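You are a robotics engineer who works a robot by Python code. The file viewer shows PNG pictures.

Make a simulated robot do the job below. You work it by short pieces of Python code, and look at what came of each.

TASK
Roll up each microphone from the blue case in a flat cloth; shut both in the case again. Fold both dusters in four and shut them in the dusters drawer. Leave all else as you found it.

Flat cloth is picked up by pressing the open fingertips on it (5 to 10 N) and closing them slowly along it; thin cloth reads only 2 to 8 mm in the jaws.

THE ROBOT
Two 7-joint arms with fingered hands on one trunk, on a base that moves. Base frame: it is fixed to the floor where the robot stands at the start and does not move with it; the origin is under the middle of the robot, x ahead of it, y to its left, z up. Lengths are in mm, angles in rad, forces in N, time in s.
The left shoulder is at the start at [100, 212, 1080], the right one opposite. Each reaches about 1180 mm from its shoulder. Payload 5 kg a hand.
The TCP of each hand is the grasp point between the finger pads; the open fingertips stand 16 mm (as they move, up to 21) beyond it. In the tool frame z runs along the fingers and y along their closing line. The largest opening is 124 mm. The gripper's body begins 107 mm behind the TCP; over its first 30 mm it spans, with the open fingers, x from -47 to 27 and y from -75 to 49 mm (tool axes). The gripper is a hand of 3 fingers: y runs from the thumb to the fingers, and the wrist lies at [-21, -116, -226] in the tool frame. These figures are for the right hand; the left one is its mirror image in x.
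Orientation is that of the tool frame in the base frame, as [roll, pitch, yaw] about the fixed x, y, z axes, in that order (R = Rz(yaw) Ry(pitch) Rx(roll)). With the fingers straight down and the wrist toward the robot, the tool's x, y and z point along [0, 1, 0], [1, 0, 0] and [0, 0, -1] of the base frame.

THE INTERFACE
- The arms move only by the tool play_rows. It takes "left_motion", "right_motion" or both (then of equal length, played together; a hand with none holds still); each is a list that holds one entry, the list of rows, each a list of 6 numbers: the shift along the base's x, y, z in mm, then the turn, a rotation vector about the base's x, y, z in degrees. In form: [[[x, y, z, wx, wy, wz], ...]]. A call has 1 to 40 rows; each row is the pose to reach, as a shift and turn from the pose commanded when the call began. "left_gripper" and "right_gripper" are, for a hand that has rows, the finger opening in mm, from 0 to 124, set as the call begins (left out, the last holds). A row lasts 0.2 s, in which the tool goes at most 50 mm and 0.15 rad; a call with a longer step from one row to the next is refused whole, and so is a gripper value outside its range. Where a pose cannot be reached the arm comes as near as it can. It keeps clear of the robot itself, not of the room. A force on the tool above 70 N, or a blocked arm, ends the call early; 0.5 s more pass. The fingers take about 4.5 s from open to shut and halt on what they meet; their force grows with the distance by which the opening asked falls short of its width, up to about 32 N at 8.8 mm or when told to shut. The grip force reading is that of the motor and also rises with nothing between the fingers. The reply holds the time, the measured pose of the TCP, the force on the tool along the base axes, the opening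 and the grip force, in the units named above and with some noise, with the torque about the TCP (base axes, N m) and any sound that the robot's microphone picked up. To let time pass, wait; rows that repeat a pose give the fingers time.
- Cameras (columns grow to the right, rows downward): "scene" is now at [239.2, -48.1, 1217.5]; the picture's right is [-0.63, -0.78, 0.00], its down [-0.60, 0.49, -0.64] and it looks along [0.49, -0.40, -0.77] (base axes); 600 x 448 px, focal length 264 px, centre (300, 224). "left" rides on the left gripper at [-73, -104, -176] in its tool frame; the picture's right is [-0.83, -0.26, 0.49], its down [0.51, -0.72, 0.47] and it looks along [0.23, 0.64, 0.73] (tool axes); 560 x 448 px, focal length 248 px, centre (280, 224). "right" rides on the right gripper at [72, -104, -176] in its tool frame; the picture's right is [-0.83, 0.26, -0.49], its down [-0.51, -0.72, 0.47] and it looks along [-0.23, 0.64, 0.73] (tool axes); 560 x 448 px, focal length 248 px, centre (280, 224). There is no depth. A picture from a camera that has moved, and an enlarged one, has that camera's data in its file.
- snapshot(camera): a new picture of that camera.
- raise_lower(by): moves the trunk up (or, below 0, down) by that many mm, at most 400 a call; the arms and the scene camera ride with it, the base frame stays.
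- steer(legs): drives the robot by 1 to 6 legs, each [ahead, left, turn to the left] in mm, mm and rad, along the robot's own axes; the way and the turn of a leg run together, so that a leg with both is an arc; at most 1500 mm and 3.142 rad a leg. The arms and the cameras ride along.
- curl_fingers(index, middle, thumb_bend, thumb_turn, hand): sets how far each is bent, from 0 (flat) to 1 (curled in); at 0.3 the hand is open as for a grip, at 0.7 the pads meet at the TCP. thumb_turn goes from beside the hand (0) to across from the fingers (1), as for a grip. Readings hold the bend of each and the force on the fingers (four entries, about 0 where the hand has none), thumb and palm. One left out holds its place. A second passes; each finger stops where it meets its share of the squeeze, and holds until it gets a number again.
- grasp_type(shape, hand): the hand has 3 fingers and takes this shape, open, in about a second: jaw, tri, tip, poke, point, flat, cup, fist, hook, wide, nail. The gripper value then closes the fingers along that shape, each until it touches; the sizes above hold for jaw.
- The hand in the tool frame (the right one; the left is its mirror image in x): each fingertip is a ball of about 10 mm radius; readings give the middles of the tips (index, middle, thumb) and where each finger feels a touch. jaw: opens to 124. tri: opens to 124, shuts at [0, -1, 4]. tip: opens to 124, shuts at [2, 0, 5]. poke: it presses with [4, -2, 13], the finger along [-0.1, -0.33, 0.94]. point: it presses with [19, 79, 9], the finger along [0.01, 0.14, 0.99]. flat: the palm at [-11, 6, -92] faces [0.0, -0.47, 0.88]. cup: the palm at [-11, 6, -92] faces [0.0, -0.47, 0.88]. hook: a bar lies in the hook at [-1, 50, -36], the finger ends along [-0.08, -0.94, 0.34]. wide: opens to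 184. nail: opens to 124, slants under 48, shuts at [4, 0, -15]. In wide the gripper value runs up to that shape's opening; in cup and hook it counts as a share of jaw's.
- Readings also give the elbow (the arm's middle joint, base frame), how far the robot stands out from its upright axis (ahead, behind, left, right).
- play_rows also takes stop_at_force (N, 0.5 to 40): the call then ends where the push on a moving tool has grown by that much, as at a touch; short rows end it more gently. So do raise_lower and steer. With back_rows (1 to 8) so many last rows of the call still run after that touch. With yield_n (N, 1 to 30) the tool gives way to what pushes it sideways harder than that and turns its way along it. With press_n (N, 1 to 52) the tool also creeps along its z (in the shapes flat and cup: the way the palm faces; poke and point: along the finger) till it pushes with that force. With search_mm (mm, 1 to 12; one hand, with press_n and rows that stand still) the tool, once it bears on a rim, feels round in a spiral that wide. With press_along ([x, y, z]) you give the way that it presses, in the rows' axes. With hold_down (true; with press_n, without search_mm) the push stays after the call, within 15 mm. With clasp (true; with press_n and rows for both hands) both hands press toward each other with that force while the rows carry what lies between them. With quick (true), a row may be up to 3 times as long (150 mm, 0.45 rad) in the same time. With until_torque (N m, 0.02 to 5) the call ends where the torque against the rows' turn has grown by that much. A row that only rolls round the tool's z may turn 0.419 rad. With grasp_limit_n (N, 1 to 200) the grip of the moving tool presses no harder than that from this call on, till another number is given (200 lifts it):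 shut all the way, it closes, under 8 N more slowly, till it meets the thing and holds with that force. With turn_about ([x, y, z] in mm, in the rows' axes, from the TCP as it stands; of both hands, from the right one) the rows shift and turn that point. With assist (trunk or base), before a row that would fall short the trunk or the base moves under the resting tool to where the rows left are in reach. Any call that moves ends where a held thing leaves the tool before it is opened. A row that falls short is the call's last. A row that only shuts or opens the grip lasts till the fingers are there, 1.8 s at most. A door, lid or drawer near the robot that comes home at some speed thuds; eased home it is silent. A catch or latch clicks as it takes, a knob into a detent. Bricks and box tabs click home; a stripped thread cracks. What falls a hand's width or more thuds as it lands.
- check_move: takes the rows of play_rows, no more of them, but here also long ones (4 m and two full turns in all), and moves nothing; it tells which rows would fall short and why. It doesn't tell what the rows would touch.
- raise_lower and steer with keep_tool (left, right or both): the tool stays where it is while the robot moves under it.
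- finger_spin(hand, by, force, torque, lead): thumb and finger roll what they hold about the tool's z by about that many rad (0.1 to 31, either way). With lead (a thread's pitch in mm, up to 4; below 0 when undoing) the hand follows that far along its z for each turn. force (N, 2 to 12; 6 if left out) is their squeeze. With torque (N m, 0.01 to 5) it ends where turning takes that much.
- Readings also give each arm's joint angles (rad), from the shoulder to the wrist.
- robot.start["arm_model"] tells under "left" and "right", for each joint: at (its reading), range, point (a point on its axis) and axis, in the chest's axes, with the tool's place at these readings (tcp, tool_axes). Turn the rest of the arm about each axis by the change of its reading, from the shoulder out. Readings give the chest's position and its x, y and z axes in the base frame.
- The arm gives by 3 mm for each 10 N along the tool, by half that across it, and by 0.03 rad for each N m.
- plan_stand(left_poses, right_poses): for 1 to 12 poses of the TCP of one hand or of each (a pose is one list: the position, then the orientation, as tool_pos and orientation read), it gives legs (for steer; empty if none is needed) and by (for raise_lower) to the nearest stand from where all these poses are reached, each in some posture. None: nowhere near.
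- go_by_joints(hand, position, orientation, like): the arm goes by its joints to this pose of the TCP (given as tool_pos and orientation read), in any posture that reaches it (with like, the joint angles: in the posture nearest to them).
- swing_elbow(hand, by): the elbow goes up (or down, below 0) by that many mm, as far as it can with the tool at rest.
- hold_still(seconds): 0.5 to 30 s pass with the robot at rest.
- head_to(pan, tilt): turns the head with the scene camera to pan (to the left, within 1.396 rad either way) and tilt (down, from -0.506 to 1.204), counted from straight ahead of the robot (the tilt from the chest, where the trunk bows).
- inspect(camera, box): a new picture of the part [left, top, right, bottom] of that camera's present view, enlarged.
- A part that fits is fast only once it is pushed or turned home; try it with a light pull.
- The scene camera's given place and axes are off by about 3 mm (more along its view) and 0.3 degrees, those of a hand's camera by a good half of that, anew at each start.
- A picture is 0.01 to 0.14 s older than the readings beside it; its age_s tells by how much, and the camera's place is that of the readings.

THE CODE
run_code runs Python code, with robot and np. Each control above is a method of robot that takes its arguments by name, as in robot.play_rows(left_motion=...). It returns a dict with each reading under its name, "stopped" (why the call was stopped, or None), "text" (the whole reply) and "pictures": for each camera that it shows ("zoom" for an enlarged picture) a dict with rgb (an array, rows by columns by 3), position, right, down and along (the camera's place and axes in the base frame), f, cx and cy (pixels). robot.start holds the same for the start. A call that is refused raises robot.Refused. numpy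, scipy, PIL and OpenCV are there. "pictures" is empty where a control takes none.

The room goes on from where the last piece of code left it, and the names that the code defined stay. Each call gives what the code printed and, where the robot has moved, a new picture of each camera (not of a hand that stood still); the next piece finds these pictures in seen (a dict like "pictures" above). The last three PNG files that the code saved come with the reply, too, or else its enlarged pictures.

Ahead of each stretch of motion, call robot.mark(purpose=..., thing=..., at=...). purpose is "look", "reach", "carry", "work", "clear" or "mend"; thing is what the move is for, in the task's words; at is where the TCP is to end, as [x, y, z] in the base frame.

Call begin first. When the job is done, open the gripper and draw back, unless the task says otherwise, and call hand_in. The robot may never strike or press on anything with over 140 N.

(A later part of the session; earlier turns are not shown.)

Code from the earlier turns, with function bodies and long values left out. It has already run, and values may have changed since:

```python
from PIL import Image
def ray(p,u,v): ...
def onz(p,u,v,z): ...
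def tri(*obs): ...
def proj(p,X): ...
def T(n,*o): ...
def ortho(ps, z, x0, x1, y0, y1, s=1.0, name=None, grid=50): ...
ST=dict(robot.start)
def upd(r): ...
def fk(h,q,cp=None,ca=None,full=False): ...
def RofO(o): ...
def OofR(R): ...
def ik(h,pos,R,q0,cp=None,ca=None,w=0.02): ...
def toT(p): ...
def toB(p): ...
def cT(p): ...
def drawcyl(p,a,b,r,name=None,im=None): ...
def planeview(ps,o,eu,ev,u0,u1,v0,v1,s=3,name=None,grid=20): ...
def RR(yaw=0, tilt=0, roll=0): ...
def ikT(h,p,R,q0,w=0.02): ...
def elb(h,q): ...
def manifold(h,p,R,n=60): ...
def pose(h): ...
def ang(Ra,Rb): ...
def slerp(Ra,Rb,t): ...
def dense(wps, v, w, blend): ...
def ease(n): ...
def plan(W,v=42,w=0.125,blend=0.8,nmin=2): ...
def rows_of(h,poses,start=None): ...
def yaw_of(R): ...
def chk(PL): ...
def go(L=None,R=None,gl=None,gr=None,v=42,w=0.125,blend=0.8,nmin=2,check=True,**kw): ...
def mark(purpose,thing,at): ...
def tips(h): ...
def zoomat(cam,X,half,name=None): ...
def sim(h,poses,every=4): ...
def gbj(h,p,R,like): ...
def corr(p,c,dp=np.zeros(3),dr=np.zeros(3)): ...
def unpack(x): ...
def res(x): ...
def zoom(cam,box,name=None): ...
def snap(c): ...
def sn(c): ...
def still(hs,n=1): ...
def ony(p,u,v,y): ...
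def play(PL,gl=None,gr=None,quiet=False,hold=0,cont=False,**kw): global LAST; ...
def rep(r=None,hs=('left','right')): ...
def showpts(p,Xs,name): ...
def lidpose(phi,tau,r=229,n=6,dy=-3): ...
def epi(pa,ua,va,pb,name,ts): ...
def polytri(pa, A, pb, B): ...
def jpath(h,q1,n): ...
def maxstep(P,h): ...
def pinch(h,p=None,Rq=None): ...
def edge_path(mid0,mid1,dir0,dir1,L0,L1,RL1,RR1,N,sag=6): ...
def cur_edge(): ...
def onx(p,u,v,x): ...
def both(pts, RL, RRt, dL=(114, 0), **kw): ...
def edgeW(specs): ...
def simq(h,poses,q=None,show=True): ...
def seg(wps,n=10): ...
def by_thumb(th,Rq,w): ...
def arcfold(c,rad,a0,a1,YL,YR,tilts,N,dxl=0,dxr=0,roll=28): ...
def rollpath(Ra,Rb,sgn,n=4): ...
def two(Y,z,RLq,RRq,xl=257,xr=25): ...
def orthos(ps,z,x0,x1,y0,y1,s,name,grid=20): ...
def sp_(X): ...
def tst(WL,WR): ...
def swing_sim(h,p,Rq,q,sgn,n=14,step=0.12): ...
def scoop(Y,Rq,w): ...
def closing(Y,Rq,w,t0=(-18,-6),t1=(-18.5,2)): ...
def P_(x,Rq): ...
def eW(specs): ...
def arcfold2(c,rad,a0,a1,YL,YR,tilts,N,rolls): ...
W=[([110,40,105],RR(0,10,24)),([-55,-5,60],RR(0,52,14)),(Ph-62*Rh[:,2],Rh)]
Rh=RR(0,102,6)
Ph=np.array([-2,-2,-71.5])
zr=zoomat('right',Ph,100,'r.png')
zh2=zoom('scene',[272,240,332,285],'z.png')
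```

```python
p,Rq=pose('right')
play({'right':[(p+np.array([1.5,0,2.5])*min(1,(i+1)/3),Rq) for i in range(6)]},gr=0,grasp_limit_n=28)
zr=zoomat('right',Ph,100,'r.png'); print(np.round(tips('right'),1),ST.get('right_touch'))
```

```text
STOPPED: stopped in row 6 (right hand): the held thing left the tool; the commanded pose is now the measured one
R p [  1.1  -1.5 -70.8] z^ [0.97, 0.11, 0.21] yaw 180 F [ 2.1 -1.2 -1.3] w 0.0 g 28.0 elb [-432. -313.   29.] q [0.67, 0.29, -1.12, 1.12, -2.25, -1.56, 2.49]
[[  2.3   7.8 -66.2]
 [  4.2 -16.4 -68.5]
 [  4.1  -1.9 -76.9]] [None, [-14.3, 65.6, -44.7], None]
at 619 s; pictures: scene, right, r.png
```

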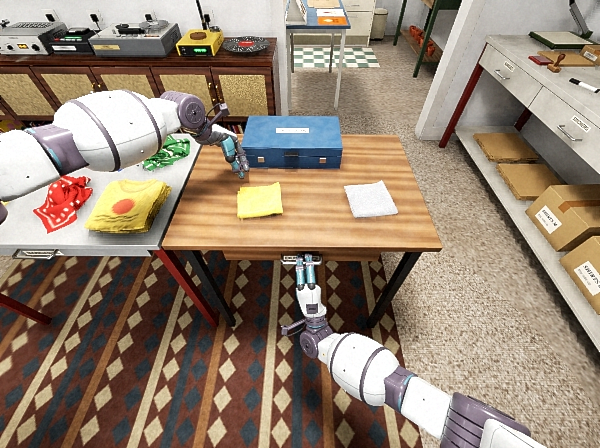

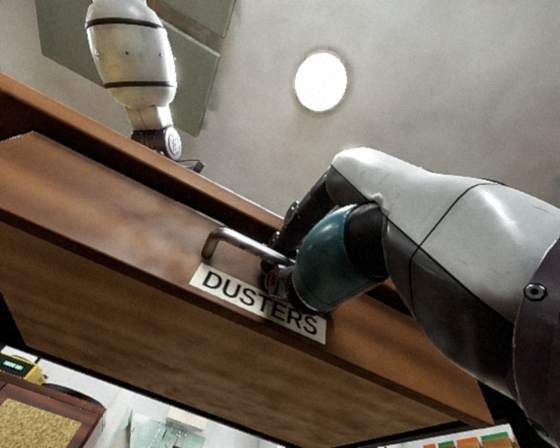

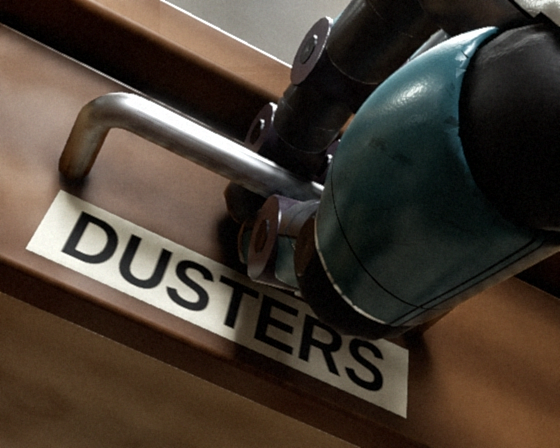

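```python
p,Rq=pose('right')
mark('work','dusters drawer',p+[-200,0,0])
PL=plan({'right':[(p+[-200,0,0],Rq)]},v=15)
play(PL,yield_n=8,cont=True)
zs=zoomat('scene',np.array([-60,0,-80.]),130,'z.png'); print(np.round(tips('right'),1))
```

```text
R p [-198.4   -1.1  -70.7] z^ [0.97, 0.1, 0.21] yaw -180 F [ 2.7  0.2 -1.5] w 0.0 g 27.8 elb [-546. -371.   26.] q [0.43, 0.42, -1.21, 1.41, -2.36, -1.67, 2.28]
[[-197.     4.   -65.7]
 [-194.7  -15.6  -67.5]
 [-194.4   -2.8  -76.4]]
at 623 s; pictures: scene, right, z.png
```

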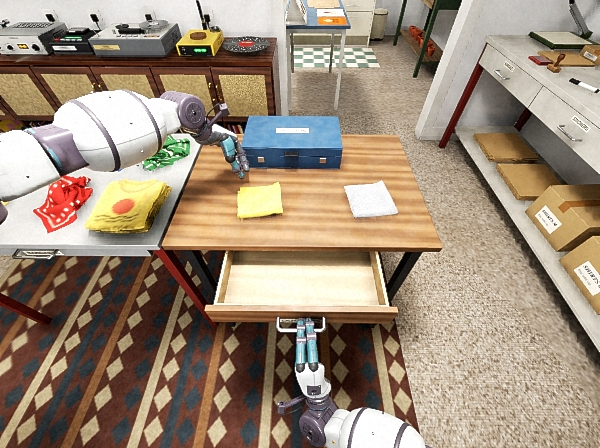

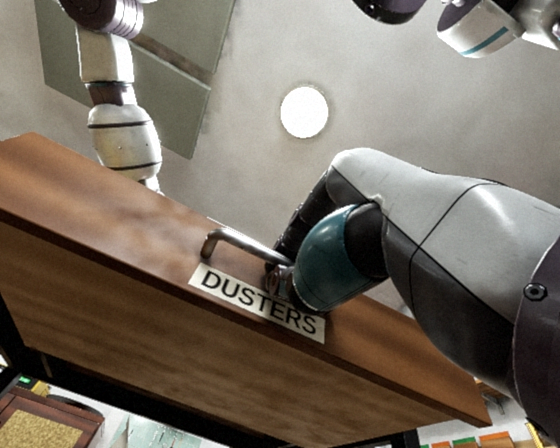

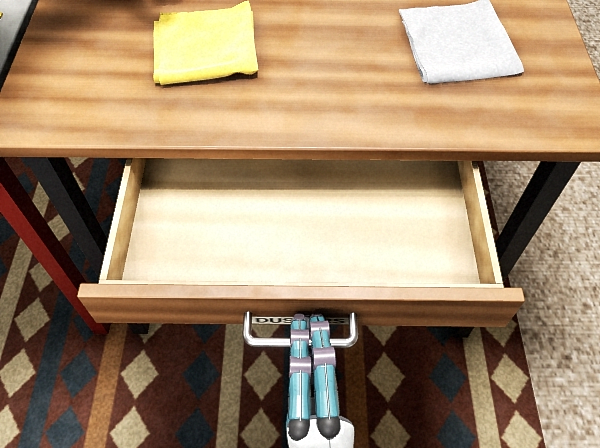

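```python
print('front top',onz(zs,80,284,-28),onz(zs,522,288,-28),onz(zs,80,297,-28),' inner front',onz(zs,108,280,-36),onz(zs,494,284,-36))
print('side top inner',onz(zs,131,160,-36),onz(zs,471,162,-36))
for zf_ in(-95,-100,-105): print('floor',onz(zs,146,160,zf_),onz(zs,121,280,zf_),onz(zs,457,162,zf_),onz(zs,479,283,zf_))
b=snap('right'); print('bottom edge',tri((zs,96,322),(b,0,222)) )
zb=zoom('right',[0,300,260,448],'r.png')
```

```text
front top [-160.7  244.3  -28. ] [-163.7 -245.3  -28. ] [-175.4  240.9  -28. ]  inner front [-152.6  216.8  -36. ] [-155.9 -217.9  -36. ]
side top inner [  9.2 219.5 -36. ] [   7.7 -221.2  -36. ]
floor [ 48.6 217.6 -95. ] [-127.7  219.9  -95. ] [  46.8 -221.4  -95. ] [-130.1 -219.4  -95. ]
floor [  51.9  219.1 -100. ] [-125.6  221.4 -100. ] [  50.1 -222.9 -100. ] [-128.  -220.9 -100. ]
floor [  55.2  220.6 -105. ] [-123.5  222.9 -105. ] [  53.4 -224.5 -105. ] [-125.9 -222.5 -105. ]
bottom edge (array([-164.6,  224.2,  -99.6]), array([21.3, 21.3]))
at 623 s; pictures: r.png
```

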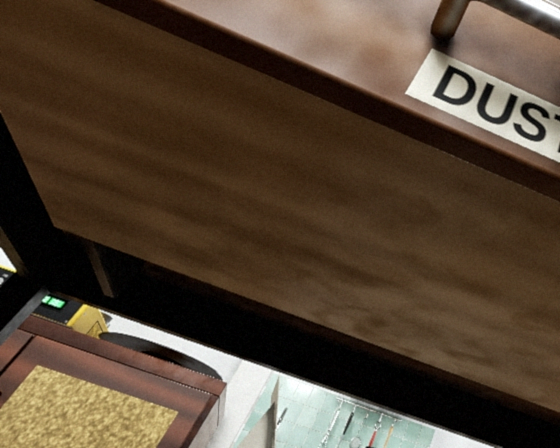

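```python
print('rear of underside',onz(zb,56,228,-106),onz(zb,540,418,-106))
p,Rq=pose('right')
mark('work','dusters drawer',p+[-70,0,0])
play(plan({'right':[(p+[-70,0,0],Rq)]},v=6),stop_at_force=6)
zs=zoomat('scene',np.array([-90,0,-80.]),140,'z.png')
```

```text
rear of underside [  99.1  222.2 -106. ] [ 133. -125. -106.]
R p [-268.4   -1.1  -70.7] z^ [0.97, 0.1, 0.21] yaw -180 F [ 2.5  1.1 -1.5] w 0.0 g 28.5 elb [-582. -383.   30.] q [0.36, 0.44, -1.25, 1.46, -2.41, -1.72, 2.22]
at 627 s; pictures: scene, right, z.png
```

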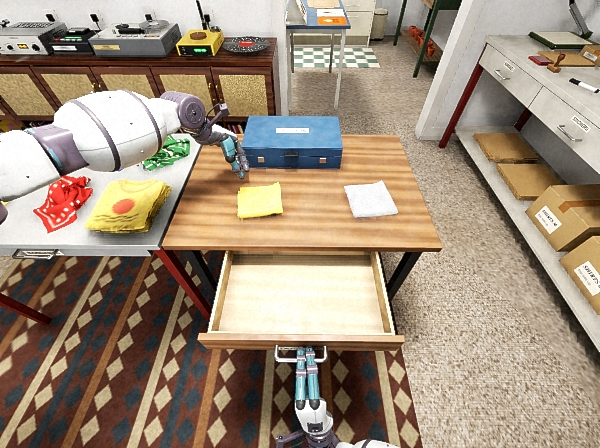

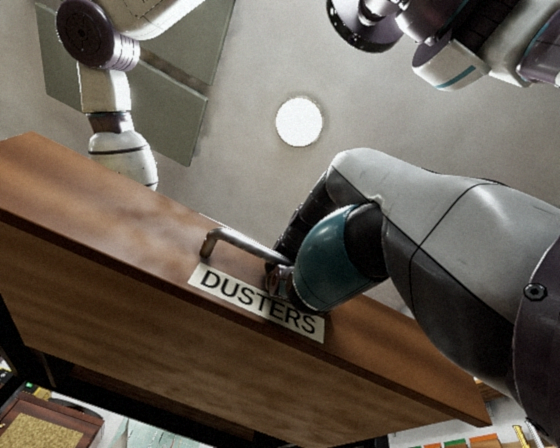

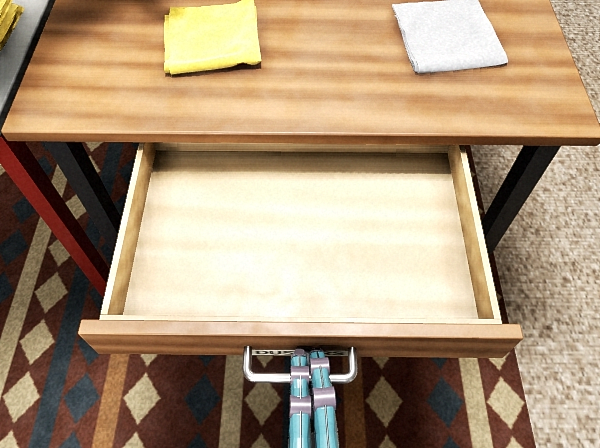

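```python
print('back/floor',onz(zs,155,152,-97),onz(zs,447,154,-97),'inner front top',onz(zs,107,315,-36),onz(zs,494,319,-36))
zw=zoomat('scene',np.array([170,-228,5.]),42); zy=zoomat('scene',np.array([170,133,5.]),42)
ortho(zw,9,70,280,-330,-120,2.5,'w.png',grid=20); ortho(zy,9,70,280,30,240,2.5,'y.png',grid=20)
p,Rq=pose('right')
W=[(p+[-36,0,-2],Rq),(p+[-40,-25,75],RR(0,80,8)),([-160,-140,110],RR(0,40,5)),([60,-215,110],RR(4,8,0)),([168,-226,45],RR(6,0,0))]
sim('right',seg([pose('right')]+W),10)
print(robot.check_move(right_motion=[rows_of('right',seg([pose('right')]+W,6))])['text'].split('right fingertips')[0][:300])
```

```text
back/floor [ 35.8 219.2 -97. ] [  33.9 -221.2  -97. ] inner front top [-222.8  219.6  -36. ] [-225.7 -219.2  -36. ]
0 [-272.    -1.1  -70.9] [0.35, 0.44, -1.25, 1.46, -2.42, -1.72, 2.22] [-583. -383.   30.] 0.0
10 [-304.8   -3.6  -65. ] [0.3, 0.47, -1.27, 1.52, -2.42, -1.71, 2.19] [-605. -397.   37.] 0.0
20 [-293.6  -37.5   14.9] [0.19, 0.71, -1.23, 2.06, -2.06, -1.35, 1.98] [-639. -496.   99.] 0.0
30 [-138.  -147.5  110. ] [0.29, 0.9, -0.71, 2.5, -0.66, -1.07, 1.33] [-576. -569.  160.] 0.275
40 [  70.8 -216.1  103.5] [0.92, 0.83, -0.63, 2.09, 0.49, -1.31, 0.76] [-376. -547.  196.] 0.0
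49 [ 168. -226.   45.] [1.07, 0.69, -0.7, 1.71, 0.6, -1.24, 0.55] [-311. -496.  191.] 0.0
right hand would fall short: row 17, 18, 19, 20, 21, 22 (row 17: joint 4 at its end (1 is at the shoulder); short by 8.0 mm and 0.017 rad; another posture of the arm reaches the last pose; with assist the robot looks for a place from which the rows are in reach)
at 627 s; pictures: scene, w.png, y.png
```

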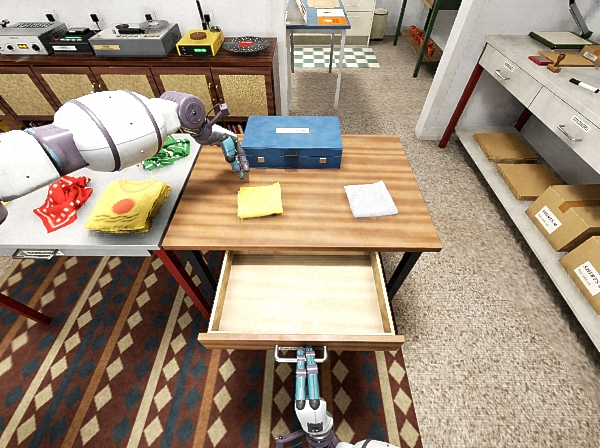

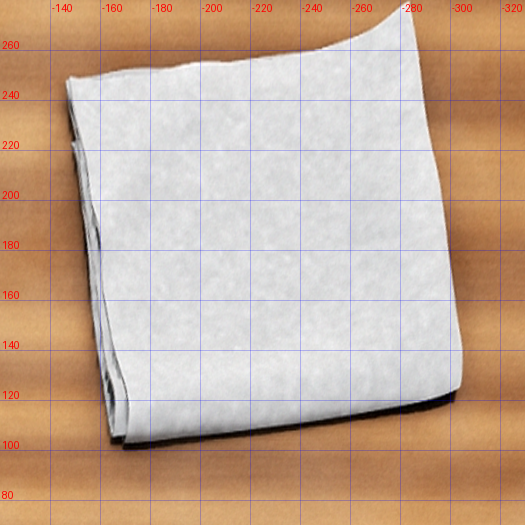

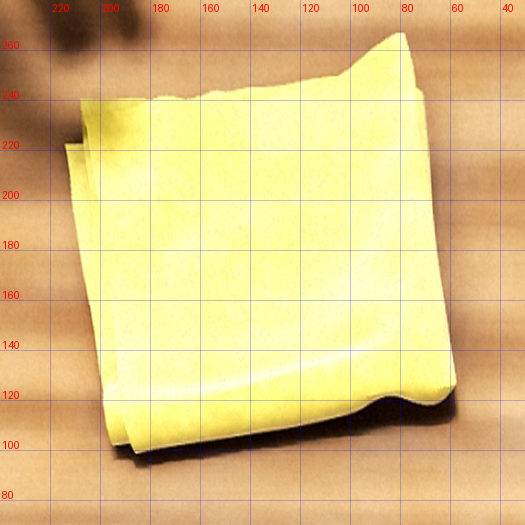

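```python
def spheres(h,w):
    m=1 if h=='right' else -1; S=[((-21,-116,-226),62,'wrist'),((72,-104,-176),32,'cam'),((-5,-10,-125),42,'palm'),((-10,-60,-160),48,'palm2'),((0,-50,-95),29,'tbase'),((0,-(46+w*.2),-52),19,'tmcp'),((0,-(25+w*.4),-21),14,'tip_'),((0,-(11+w/2),3.3),10,'ttip')]
    for x in(8,-16): S+=[((x,10+w/2,5),10,'ftip'),((x,27+w*.42,-7),12,'dip'),((x,48+w*.25,-38),14,'pip'),((x,52,-95),18,'mcp')]
    return [(np.array([c[0]*m,c[1],c[2]],float),r,n) for c,r,n in S]
BOX={'table':([0,-405,-28],[575,405,3]),'front':([-247,-246,-110],[-223,246,-27]),'handle':([-287,-64,-75],[-247,60,-62]),'sideL':([-223,220,-110],[40,232,-35]),'sideR':([-223,-232,-110],[40,-220,-35]),'floor':([-223,-232,-110],[40,232,-97]),'case':([325,-145,0],[560,212,92])}
def clear(h,P,w,skip=()):
    best={}
    for i,(p,Rq) in enumerate(P):
        for c,r,n in spheres(h,w if np.isscalar(w) else w[i]):
            X=np.array(p)+Rq@c
            for b_,(lo,hi) in BOX.items():
                d=np.linalg.norm(np.maximum(np.maximum(np.array(lo)-X,X-np.array(hi)),0))-r
                if b_ not in best or d<best[b_][0]: best[b_]=(round(d),n,i)
    return {k:v for k,v in best.items() if v[0]<40 and k not in skip}
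p,Rq=pose('right')
for m1,m2,m3 in [(([-285,5,45],RR(0,82,8)),([-150,0,75],RR(0,55,10)),([10,-110,105],RR(2,25,8))),(([-290,20,45],RR(0,85,15)),([-140,10,70],RR(0,55,20)),([20,-110,105],RR(2,25,12)))]:
    W=[(p+[-38,0,-1],Rq),(p+[-42,3,45],RR(0,95,7)),m1,m2,m3,([130,-212,85],RR(6,5,0)),([183,-226,45],RR(7.5,0,0))]
    PL=plan({'right':W},w=0.135,blend=0.8); print(len(PL['right']),clear('right',PL['right'][3:],30)); simq('right',PL['right'])
    print(robot.check_move(right_motion=[rows_of('right',PL['right'])])['text'].split('right fingertips')[0][:300])
```

```text
20 {'table': (27, 'ftip', 16), 'front': (39, 'ttip', 0), 'handle': (34, 'tip_', 0)}
right [ 183. -226.   45.] [1.21, 0.76, -0.89, 1.66, 0.69, -1.14, 0.61] [-290. -517.  236.] margin 0.13 err 0.000
every row is in reach

20 {'table': (27, 'ftip', 16), 'handle': (36, 'tip_', 0)}
right [ 183. -226.   45.] [1.31, 0.81, -1.05, 1.66, 0.73, -1.08, 0.69] [-280. -533.  271.] margin 0.16 err 0.000
every row is in reach
at 627 s; pictures: scene
```

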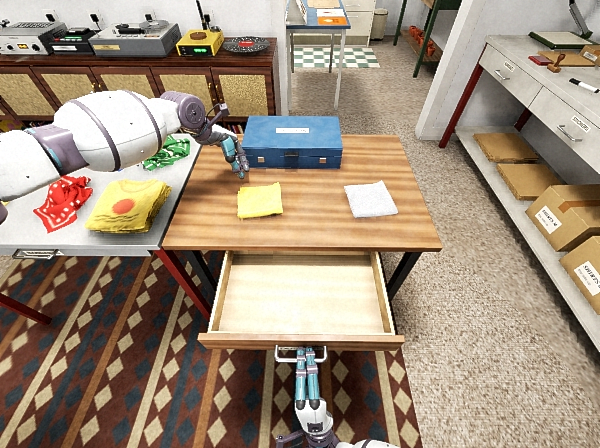

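```python
p,Rq=pose('right')
mark('clear','dusters drawer',p+[-42,0,2])
play({'right':[(p+np.array(d,float),Rq) for d in[(1,0,.5),(2,0,1),(2,0,2),(0,0,2),(-6,0,2),(-18,0,2),(-32,0,2),(-42,0,2)]]},gr=26,cont=True)
p,Rq=pose('right')
W=[(p+[-2,3,48],RR(0,95,7)),([-290,15,45],RR(0,84,12)),([-145,5,72],RR(0,55,16)),([20,-110,105],RR(2,25,10)),([135,-208,85],RR(6,5,0)),([193,-223,44],RR(7.5,0.5,0))]
PL=plan({'right':W,'left':[([200,145,75],RR(5,-3,-4)),([187.5,137,46],RR(7,0.5,0))]},w=0.135,blend=0.8)
print(clear('right',PL['right'],[min(62,26+5.5*i) for i in range(40)]))
t=robot.check_move(**{h+'_motion':[rows_of(h,PL[h])] for h in PL})['text']; assert t.startswith('every'),t
mark('reach','white duster',[193,-223,24])
play(PL,gl=62,gr=62)
zs=zoomat('scene',np.array([60,0,-30.]),150,'z.png')
zl=zoomat('left',np.array([165,135,5.]),150); zr=zoomat('right',np.array([170,-228,5.]),150)
Image.fromarray(np.hstack([zl['rgb'],zr['rgb']])).save('h.png')
```

```text
right hand out of reach, approached as far as the arm can: row 8 (row 8: the arm would meet the robot's body; short by 9.0 mm and 0.0 rad)
R p [-302.6   -1.7  -68.3] z^ [0.97, 0.1, 0.21] yaw -180 F [-0.6 -0.6 -1.4] w 26.1 g 0.1 elb [-599. -389.   33.] q [0.32, 0.46, -1.27, 1.48, -2.44, -1.74, 2.19]
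{'table': (26, 'ftip', 18), 'front': (36, 'ttip', 4), 'handle': (0, 'ttip', 0)}
R p [ 192.4 -222.8   44.2] z^ [0.01, 0.0, -1.0] yaw 8 F [-0.1  0.2  0. ] w 61.8 g 0.1 elb [-283. -515.  241.] q [1.23, 0.76, -0.92, 1.64, 0.69, -1.12, 0.62]
L p [187.5 136.8  45.8] z^ [0.01, -0.0, -1.0] yaw 7 F [0.1 0.3 0.2] w 59.6 g 0.0 elb [-186.  487.  388.] q [1.77, 0.68, -1.71, 1.66, 0.72, -1.1, 1.38]
at 633 s; pictures: scene, right, left, z.png, h.png
```

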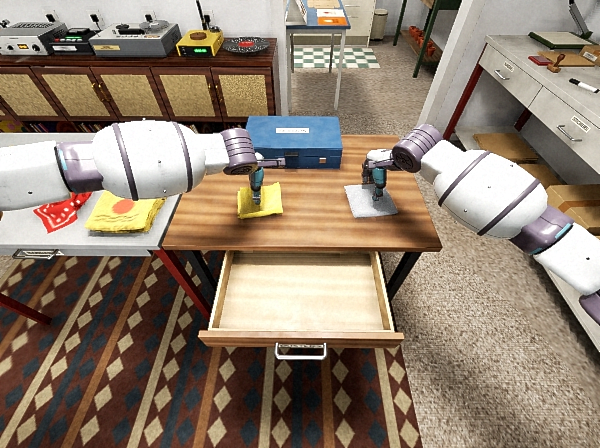

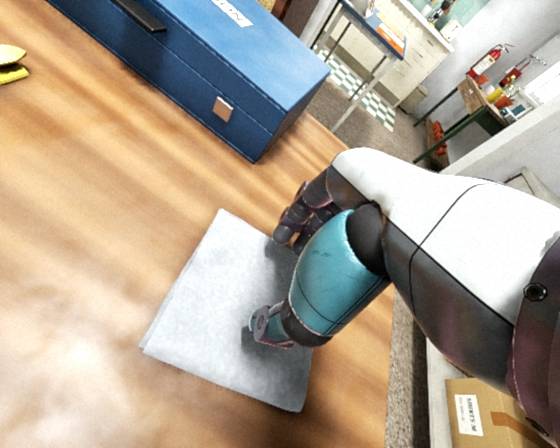

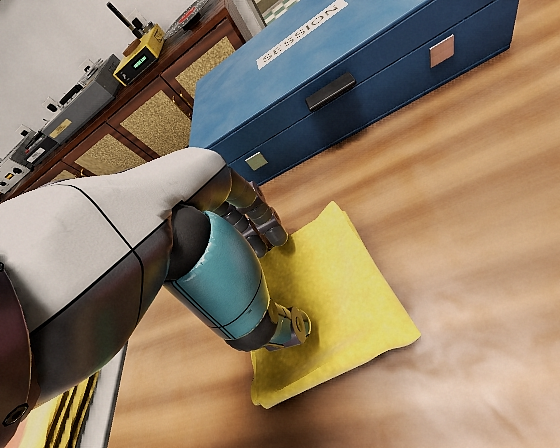

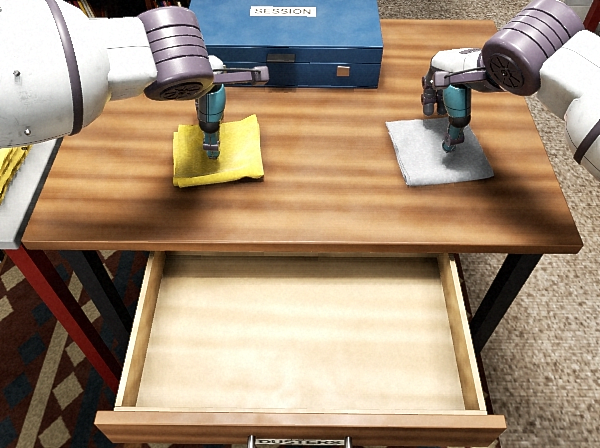

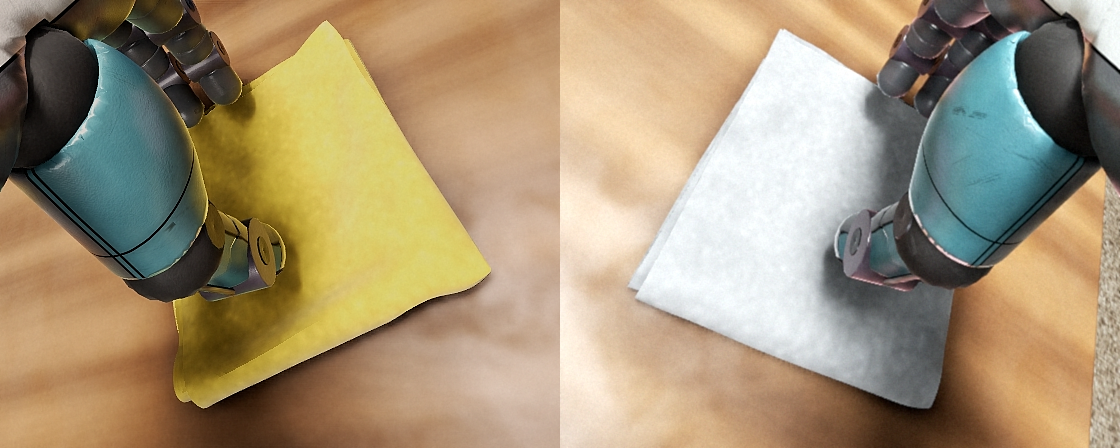

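```python
print('inner front',onz(zs,115,408,-36),onz(zs,486,412,-36))
go(L=[([184,136.5,25],RR(7,0.5,0))],R=[([189.5,-223.3,22],RR(7.5,0.5,0))],gl=52,gr=52,v=10)
play(still(['left','right'],4),press_n=3.5)
pL,_=pose('left'); pR,_=pose('right')
mark('carry','both dusters',[50,-122,pR[2]])
PL=plan({'left':[([50,122,pL[2]],RR(0,0.5,0))],'right':[([50,-122,pR[2]],RR(0,0.5,0))]},v=13)
play(PL,press_n=3.5)
zs=zoomat('scene',np.array([0,0,-20.]),110,'z.png')
zl=zoomat('left',np.array([25,122,5.]),170); zr=zoomat('right',np.array([25,-122,5.]),170)
Image.fromarray(np.hstack([zl['rgb'],zr['rgb']])).save('h.png')
orthos([zs],8,-60,140,-220,220,2.5,'o.png')
```

```text
inner front [-218.5  226.5  -36. ] [-221.8 -226.5  -36. ]
L p [184.3 136.8  25. ] z^ [0.01, 0.0, -1.0] yaw 7 F [0.2 0.4 0.2] w 52.8 g 0.1 elb [-186.  485.  379.] q [1.75, 0.67, -1.73, 1.65, 0.68, -1.09, 1.4]
R p [ 189.4 -223.4   22. ] z^ [0.01, 0.0, -1.0] yaw 8 F [0.1 0.1 0.2] w 50.3 g 0.0 elb [-287. -515.  236.] q [1.22, 0.76, -0.94, 1.63, 0.67, -1.08, 0.64]
L p [184.4 136.9  21.2] z^ [0.01, 0.0, -1.0] yaw 7 F [-0.2  0.5  3.2] w 52.9 g 0.0 elb [-186.  484.  377.] q [1.74, 0.66, -1.73, 1.64, 0.67, -1.08, 1.4]
R p [ 189.7 -223.1   16.8] z^ [0.01, 0.0, -1.0] yaw 8 F [ 0.3 -0.7  2. ] w 50.3 g 0.3 elb [-287. -514.  234.] q [1.21, 0.75, -0.95, 1.62, 0.67, -1.08, 0.63]
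L p [ 50.5 121.7  20. ] z^ [0.01, 0.0, -1.0] yaw 0 F [1.8 0.8 5. ] w 39.5 g 0.6 elb [-233.  535.  361.] q [1.67, 0.8, -1.72, 2.0, 0.54, -1.2, 1.47]
R p [  50.  -122.3   16.6] z^ [0.01, 0.0, -1.0] yaw 0 F [ 1.2 -0.2  3.7] w 52.2 g 0.0 elb [-324. -501.  185.] q [1.05, 0.72, -0.95, 2.0, 0.39, -1.39, 1.01]
at 639 s; pictures: scene, right, left, z.png, h.png, o.png
```

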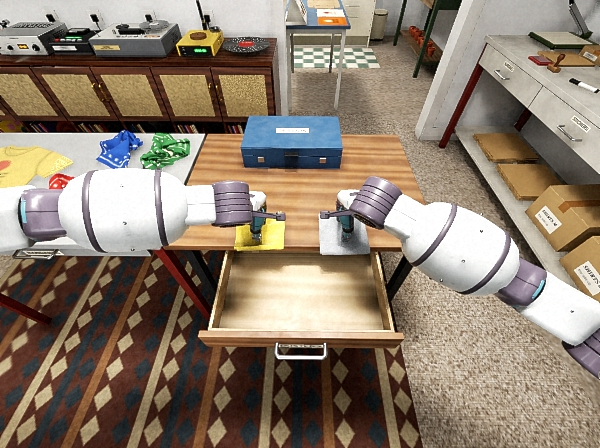

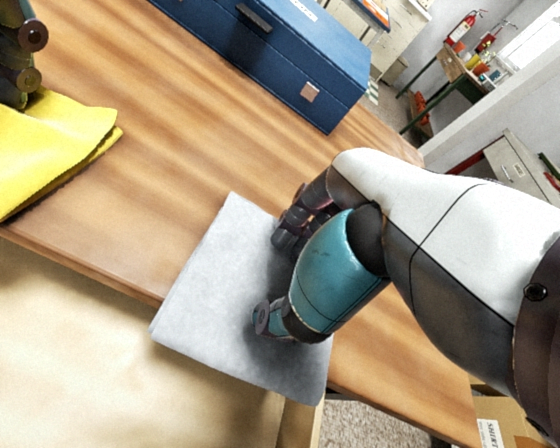

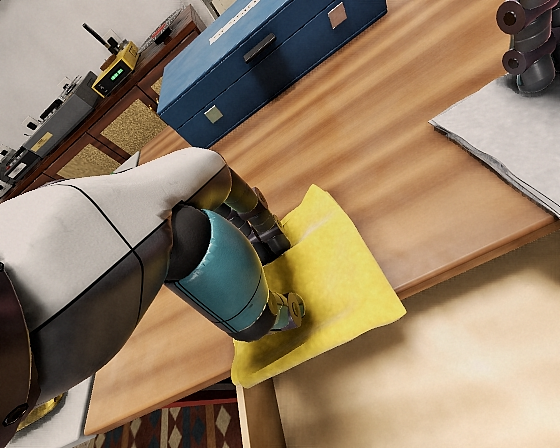

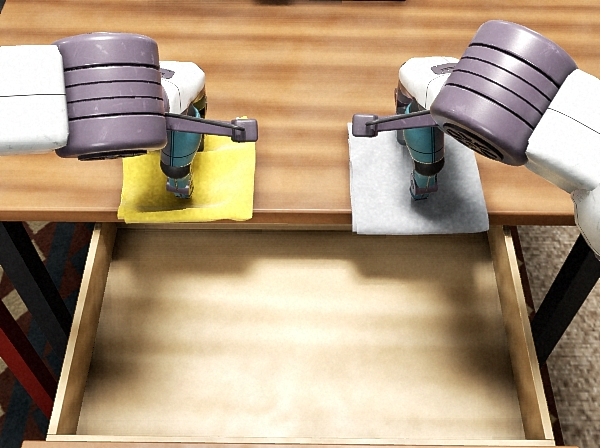

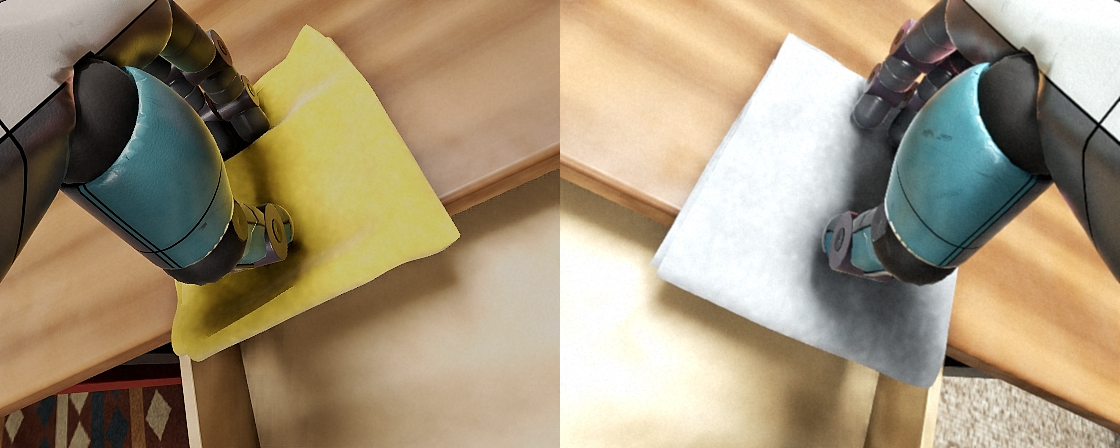

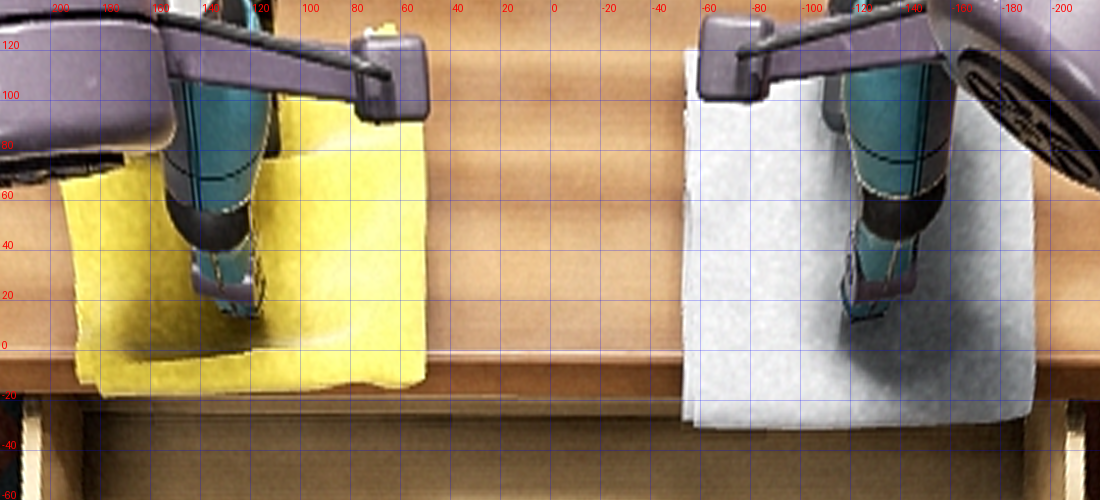

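```python
print(np.round(tips('left'),1),ST['left_bend'],ST['left_finger forces'],ST.get('left_touch'))
print(np.round(tips('right'),1),ST['right_bend'],ST['right_finger forces'])
zr2=zoom('right',[0,60,150,230],'r.png')
```

```text
[[ 79.3 113.8  15.9]
 [ 80.2 137.3  15.9]
 [ 23.1 121.6  16.1]] [0.57, 0.57, 0.58, 1.0] [0.1, 0.0, 0.1, 0.0, 0.0, 0.0] [None, [10.5, 61.3, 16.1], None]
[[  84.5 -112.8   13.3]
 [  85.2 -137.6   11.1]
 [  12.7 -122.1   12.9]] [0.54, 0.53, 0.53, 1.0] [0.0, 0.0, 0.0, 0.0, 0.0, 0.0]
at 639 s; pictures: r.png
```

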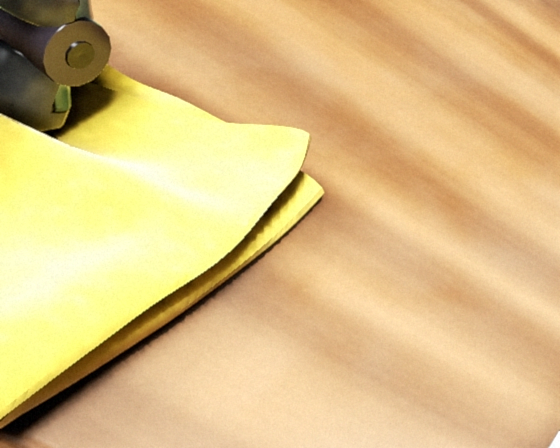

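```python
p,Rq=pose('left')
mark('mend','yellow duster',p+[-4,0,0])
play({'left':[(p+np.array([-4,0,0])*min(1,(i+1)/3),Rq) for i in range(5)]},gl=55,press_n=2.5)
print(np.round(tips('left'),1))
zs=zoomat('scene',np.array([20,122,0.]),45,'z.png'); zl=zoomat('left',np.array([25,122,5.]),150,'h.png')
orthos([zs],8,-60,140,20,220,2.5,'o.png')
```

```text
L p [ 45.2 121.8  20.2] z^ [0.01, 0.0, -1.0] yaw 0 F [-0.9  0.2  4. ] w 56.5 g 0.1 elb [-235.  537.  360.] q [1.67, 0.81, -1.72, 2.01, 0.53, -1.2, 1.47]
[[ 84.1 112.2  15.6]
 [ 83.  137.1  15.4]
 [  4.9 122.2  15.7]]
at 641 s; pictures: scene, left, z.png, h.png, o.png
```

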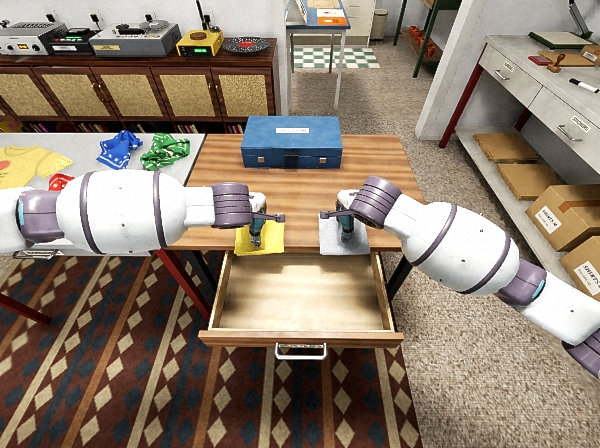

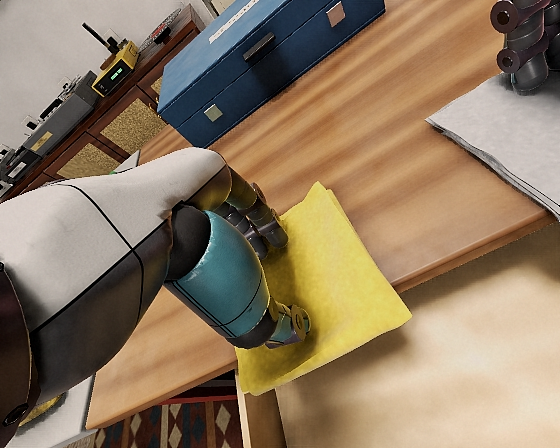

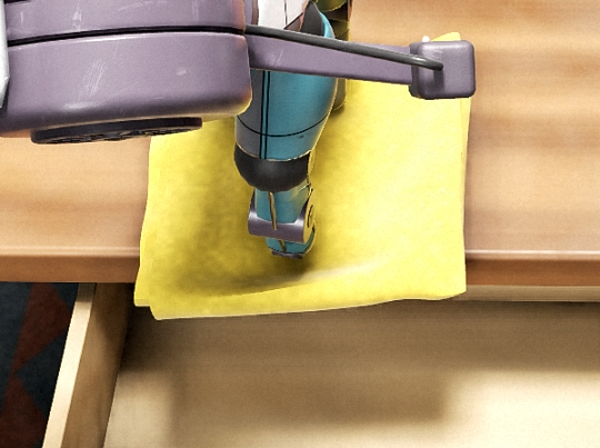

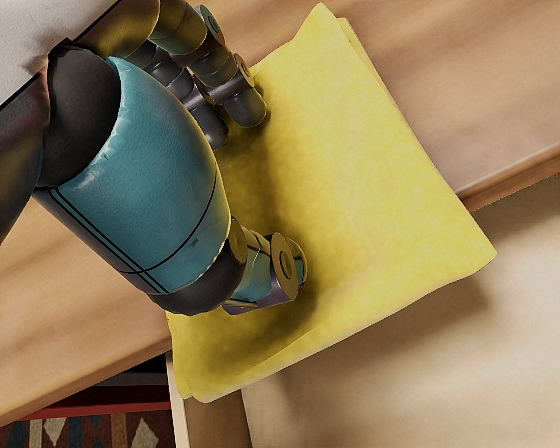

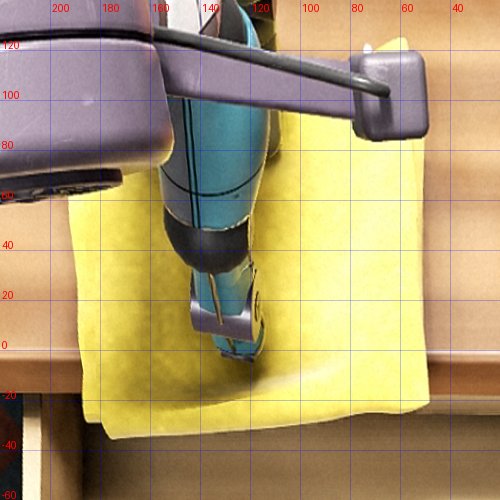

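```python
BOX['front']=([-243,-246,-110],[-219,246,-27]); BOX['handle']=([-283,-64,-75],[-243,60,-62])
R52=RR(0,52,0)
def seq(Y):
    A=[([38,Y,60],RR(0,4,0)),([-32,Y,68],RR(0,30,0)),(by_thumb([-58,Y,-18],R52,42),R52)]
    B=[(by_thumb([x,Y,z_],R52,42),R52) for x,z_ in[(-40,-24),(-25,-24),(-17,-19),(-16,-10)]]+[(by_thumb([-17,Y,1],R52,0),R52)]
    C=[P_([-48,Y,3],RR(0,45,0)),P_([-76,Y,-22],RR(0,33,0)),P_([-94,Y,-52],RR(0,21,0)),P_([-102,Y,-72],RR(0,12,0))]
    return A,B,C
for h,Y in(('left',122),('right',-122)):
    A,B,C=seq(Y); print(h,clear(h,seg([pose(h)]+A)[5:],48),clear(h,seg([A[-1]]+B[:-1]),42),clear(h,seg([B[-1]]+C),0),clear(h,[(C[-1][0]+[-22,0,0],C[-1][1])],24))
    simq(h,seg([pose(h)]+A+B+C))
t=robot.check_move(**{h+'_motion':[rows_of(h,seg([pose(h)]+sum(seq(Y),[]),3))] for h,Y in(('left',122),('right',-122))})['text']; print(t[:300])
```

```text
left {'table': (24, 'ftip', 24), 'front': (31, 'cam', 24)} {'table': (6, 'ttip', 34), 'front': (17, 'wrist', 19)} {'table': (4, 'ftip', 0), 'front': (30, 'wrist', 0), 'floor': (14, 'ttip', 39)} {'front': (15, 'tmcp', 0), 'floor': (11, 'ttip', 0)}
left [-103.  122.  -68.] [1.4, 0.86, -1.87, 2.23, -0.1, -1.36, 1.78] [-298.  558.  282.] margin 0.18 err 0.000
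right {'table': (24, 'ftip', 24), 'front': (31, 'cam', 24)} {'table': (6, 'ttip', 34), 'front': (17, 'wrist', 19)} {'table': (4, 'ftip', 0), 'front': (30, 'wrist', 0), 'floor': (14, 'ttip', 39)} {'front': (15, 'tmcp', 0), 'floor': (11, 'ttip', 0)}
right [-103. -122.  -68.] [0.72, 0.85, -1.09, 2.24, -0.18, -1.29, 1.31] [-448. -545.  156.] margin 0.18 err 0.000
every row is in reach
left fingertips at the last pose, as now bent (base frame): [[480.0, -255.0, 736.0], [482.0, -231.0, 736.0], [405.0, -238.0, 721.0]]
right fingertips at the last pose, as now bent (base frame): [[453.0, -480.0, 736.0], [452.0, -505.0, 736.0], [382.0, -481.0, 721.0]]
at 641 s; pictures: scene
```

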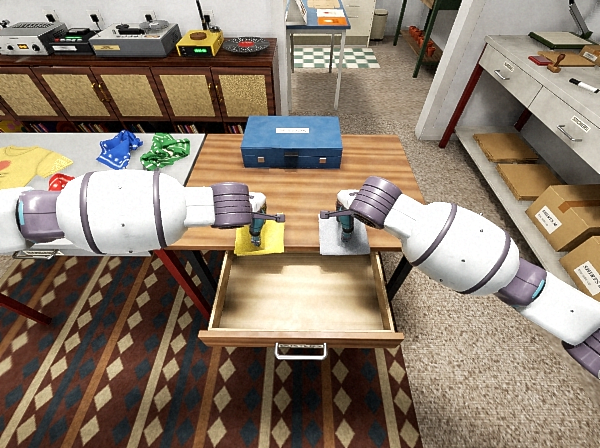

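```python
PL=plan({'left':seq(122)[0],'right':seq(-122)[0]},v=30,w=0.12,blend=0.8)
print(clear('left',PL['left'][1:],50),clear('right',PL['right'][1:],50))
print([tuple(np.round(p+Rq@np.array([0,-35,3])).tolist()) for p,Rq in PL['left']])
mark('reach','both dusters',PL['right'][-1][0])
play(PL,gl=42,gr=42)
zs=zoomat('scene',np.array([20,0,0.]),100,'z.png')
zl=zoomat('left',np.array([-20,90,5.]),150); zr=zoomat('right',np.array([-20,-90,5.]),150)
Image.fromarray(np.hstack([zl['rgb'],zr['rgb']])).resize((1680,672),Image.BICUBIC).save('h.png')
```

```text
{'table': (24, 'ftip', 9), 'front': (31, 'cam', 9)} {'table': (24, 'ftip', 9), 'front': (31, 'cam', 9)}
[(9.0, 122.0, 23.0), (5.0, 122.0, 41.0), (-6.0, 122.0, 52.0), (-22.0, 122.0, 52.0), (-37.0, 122.0, 50.0), (-52.0, 122.0, 48.0), (-60.0, 122.0, 37.0), (-61.0, 122.0, 19.0), (-61.0, 122.0, -1.0), (-60.0, 122.0, -15.0), (-60.0, 122.0, -20.0)]
L p [-40.3 122.1   7.9] z^ [0.78, -0.0, -0.62] yaw 0 F [ 0.2  0.4 -0.1] w 40.7 g 0.0 elb [-309.  544.  246.] q [1.3, 0.82, -1.92, 2.13, -0.89, -1.57, 1.95]
R p [ -41.  -122.2    7.6] z^ [0.78, -0.0, -0.62] yaw -1 F [-0.4 -0.3  0. ] w 41.6 g 0.0 elb [-483. -534.  133.] q [0.61, 0.81, -1.1, 2.13, -1.07, -1.16, 1.68]
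at 644 s; pictures: scene, right, left, z.png, h.png
```

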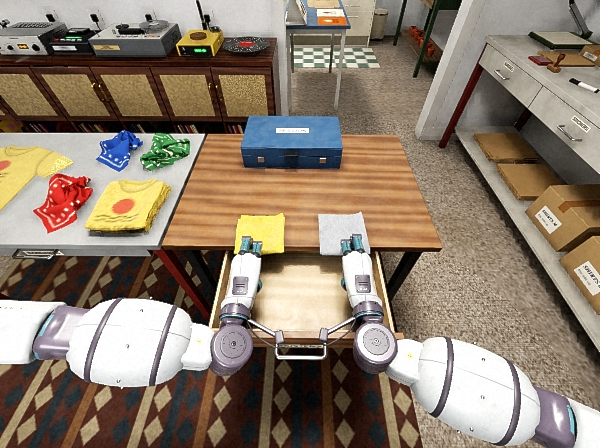

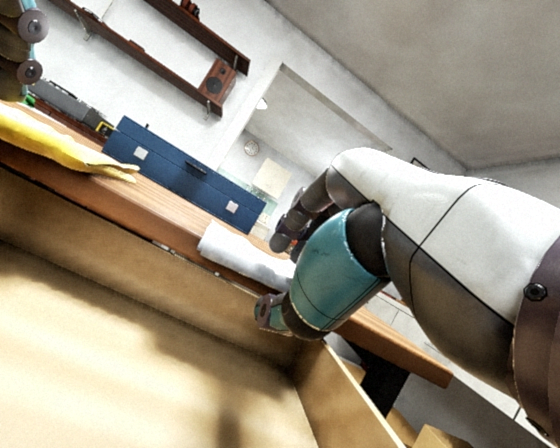

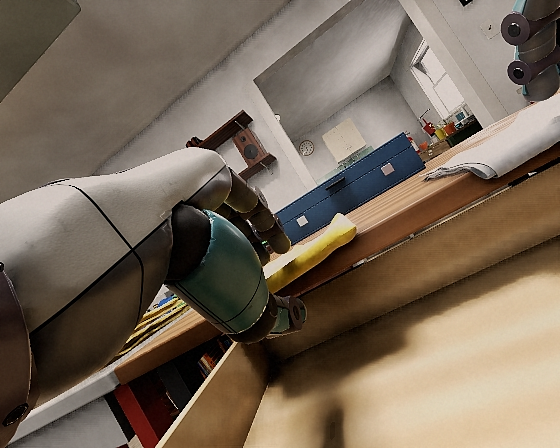

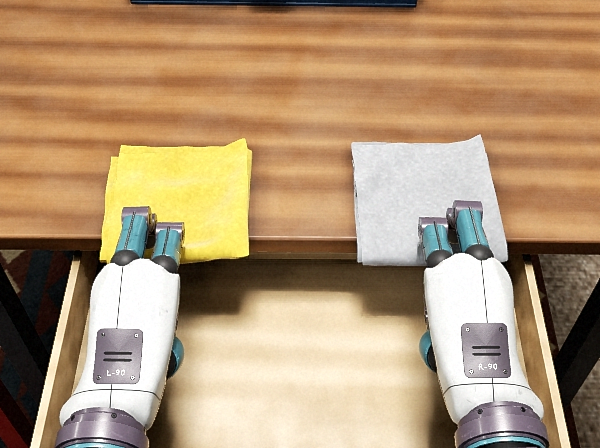

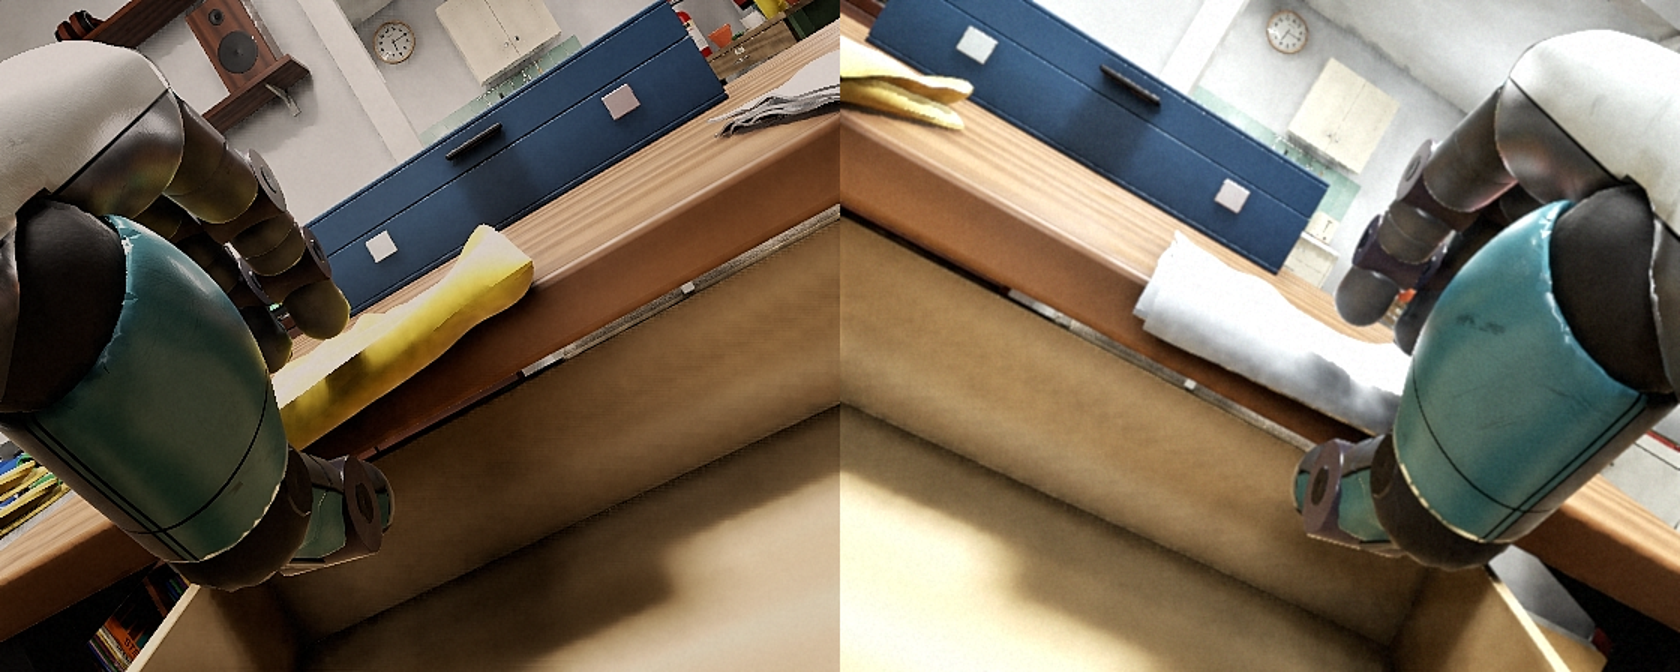

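```python
print([onx(zl,u/1.5,v/1.5,-25) for u,v in[(305,445),(400,380),(520,300)]])
print([onx(zr,(u-840)/1.5,v/1.5,-25) for u,v in[(1150,333),(1280,392),(1385,438)]])
zb=zoom('scene',[225,250,385,345])
print('floor/back L',onx(zl,600/1.5,505/1.5,39),onx(zl,400/1.5,595/1.5,39),'R',onx(zr,(1100-840)/1.5,510/1.5,39),onx(zr,(1390-840)/1.5,640/1.5,39))
print('corner',tri((zl,312/1.5,638/1.5),(zs,112,263)), onx(zs,300,262,39))
print(np.round(tips('left'),1),np.round(tips('right'),1))
```

```text
[array([-25. , 141.3,  -7.4]), array([-25. , 102.4,  -3.4]), array([-25. ,  57.6,   0.7])]
[array([-25. , -59.1,  -9.9]), array([ -25. , -104. ,   -7.5]), array([ -25. , -143.5,   -4.8])]
floor/back L [ 39.   73.6 -93.9] [ 39.  164.6 -93.6] R [ 39.  -80.5 -94.4] [  39.  -220.8  -94.8]
corner (array([ 31.6, 203.2, -90.6]), array([2.4, 2.4])) [ 39.   -0.  -96.7]
[[-17.9 113.2  28.9]
 [-17.4 136.8  28.1]
 [-57.3 121.3 -19.4]] [[ -18.2 -114.3   28.1]
 [ -18.4 -138.    29.9]
 [ -57.1 -121.8  -19.8]]
at 644 s; pictures: 1029_zoom.png
```

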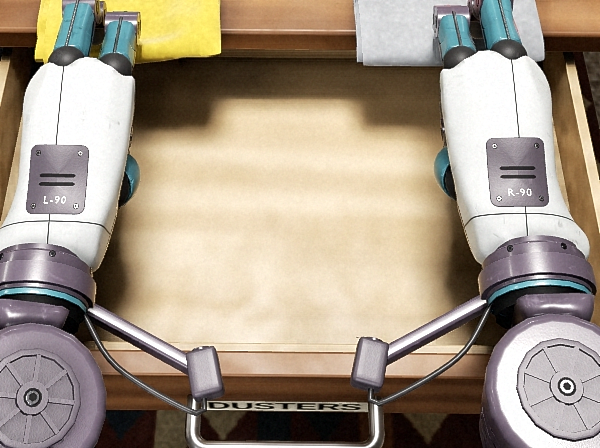

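```python
PL={}
for h,Y in(('left',122),('right',-122)):
    PL[h]=[(by_thumb([x,Y,z_],R52,42),R52) for x,z_ in[(-53,-20.5),(-43,-21),(-32,-21),(-22,-20),(-16.5,-17),(-15.5,-13)]]
mark('reach','both dusters',by_thumb([-16,-122,0],R52,0))
play(PL,quiet=True)
PL={h:closing(Y,R52,42,t0=(-15.5,-13),t1=(-16,0.5)) for h,Y in(('left',122),('right',-122))}
play(PL,0,0,hold=2,grasp_limit_n=20)
zs=zoomat('scene',np.array([20,0,0.]),100,'z.png')
zl=zoomat('left',np.array([-20,90,5.]),150); zr=zoomat('right',np.array([-20,-90,5.]),150)
Image.fromarray(np.hstack([zl['rgb'],zr['rgb']])).resize((1680,672),Image.BICUBIC).save('h.png'); print(pinch('left'),pinch('right'))
```

```text
L p [-13.2 122.2  11.9] z^ [0.79, 0.0, -0.61] yaw -0 F [-0.8  0.   1.1] w 0.0 g 20.8 elb [-299.  540.  252.] q [1.33, 0.81, -1.91, 2.09, -0.86, -1.53, 1.96]
R p [ -12.5 -120.9   13.4] z^ [0.79, 0.0, -0.61] yaw -1 F [-1.7  0.1  5.2] w 0.0 g 20.0 elb [-470. -526.  130.] q [0.64, 0.79, -1.08, 2.1, -1.04, -1.12, 1.67]
[ -9.6 122.2   9.1] [  -8.9 -120.9   10.6]
at 648 s; pictures: scene, right, left, z.png, h.png
```

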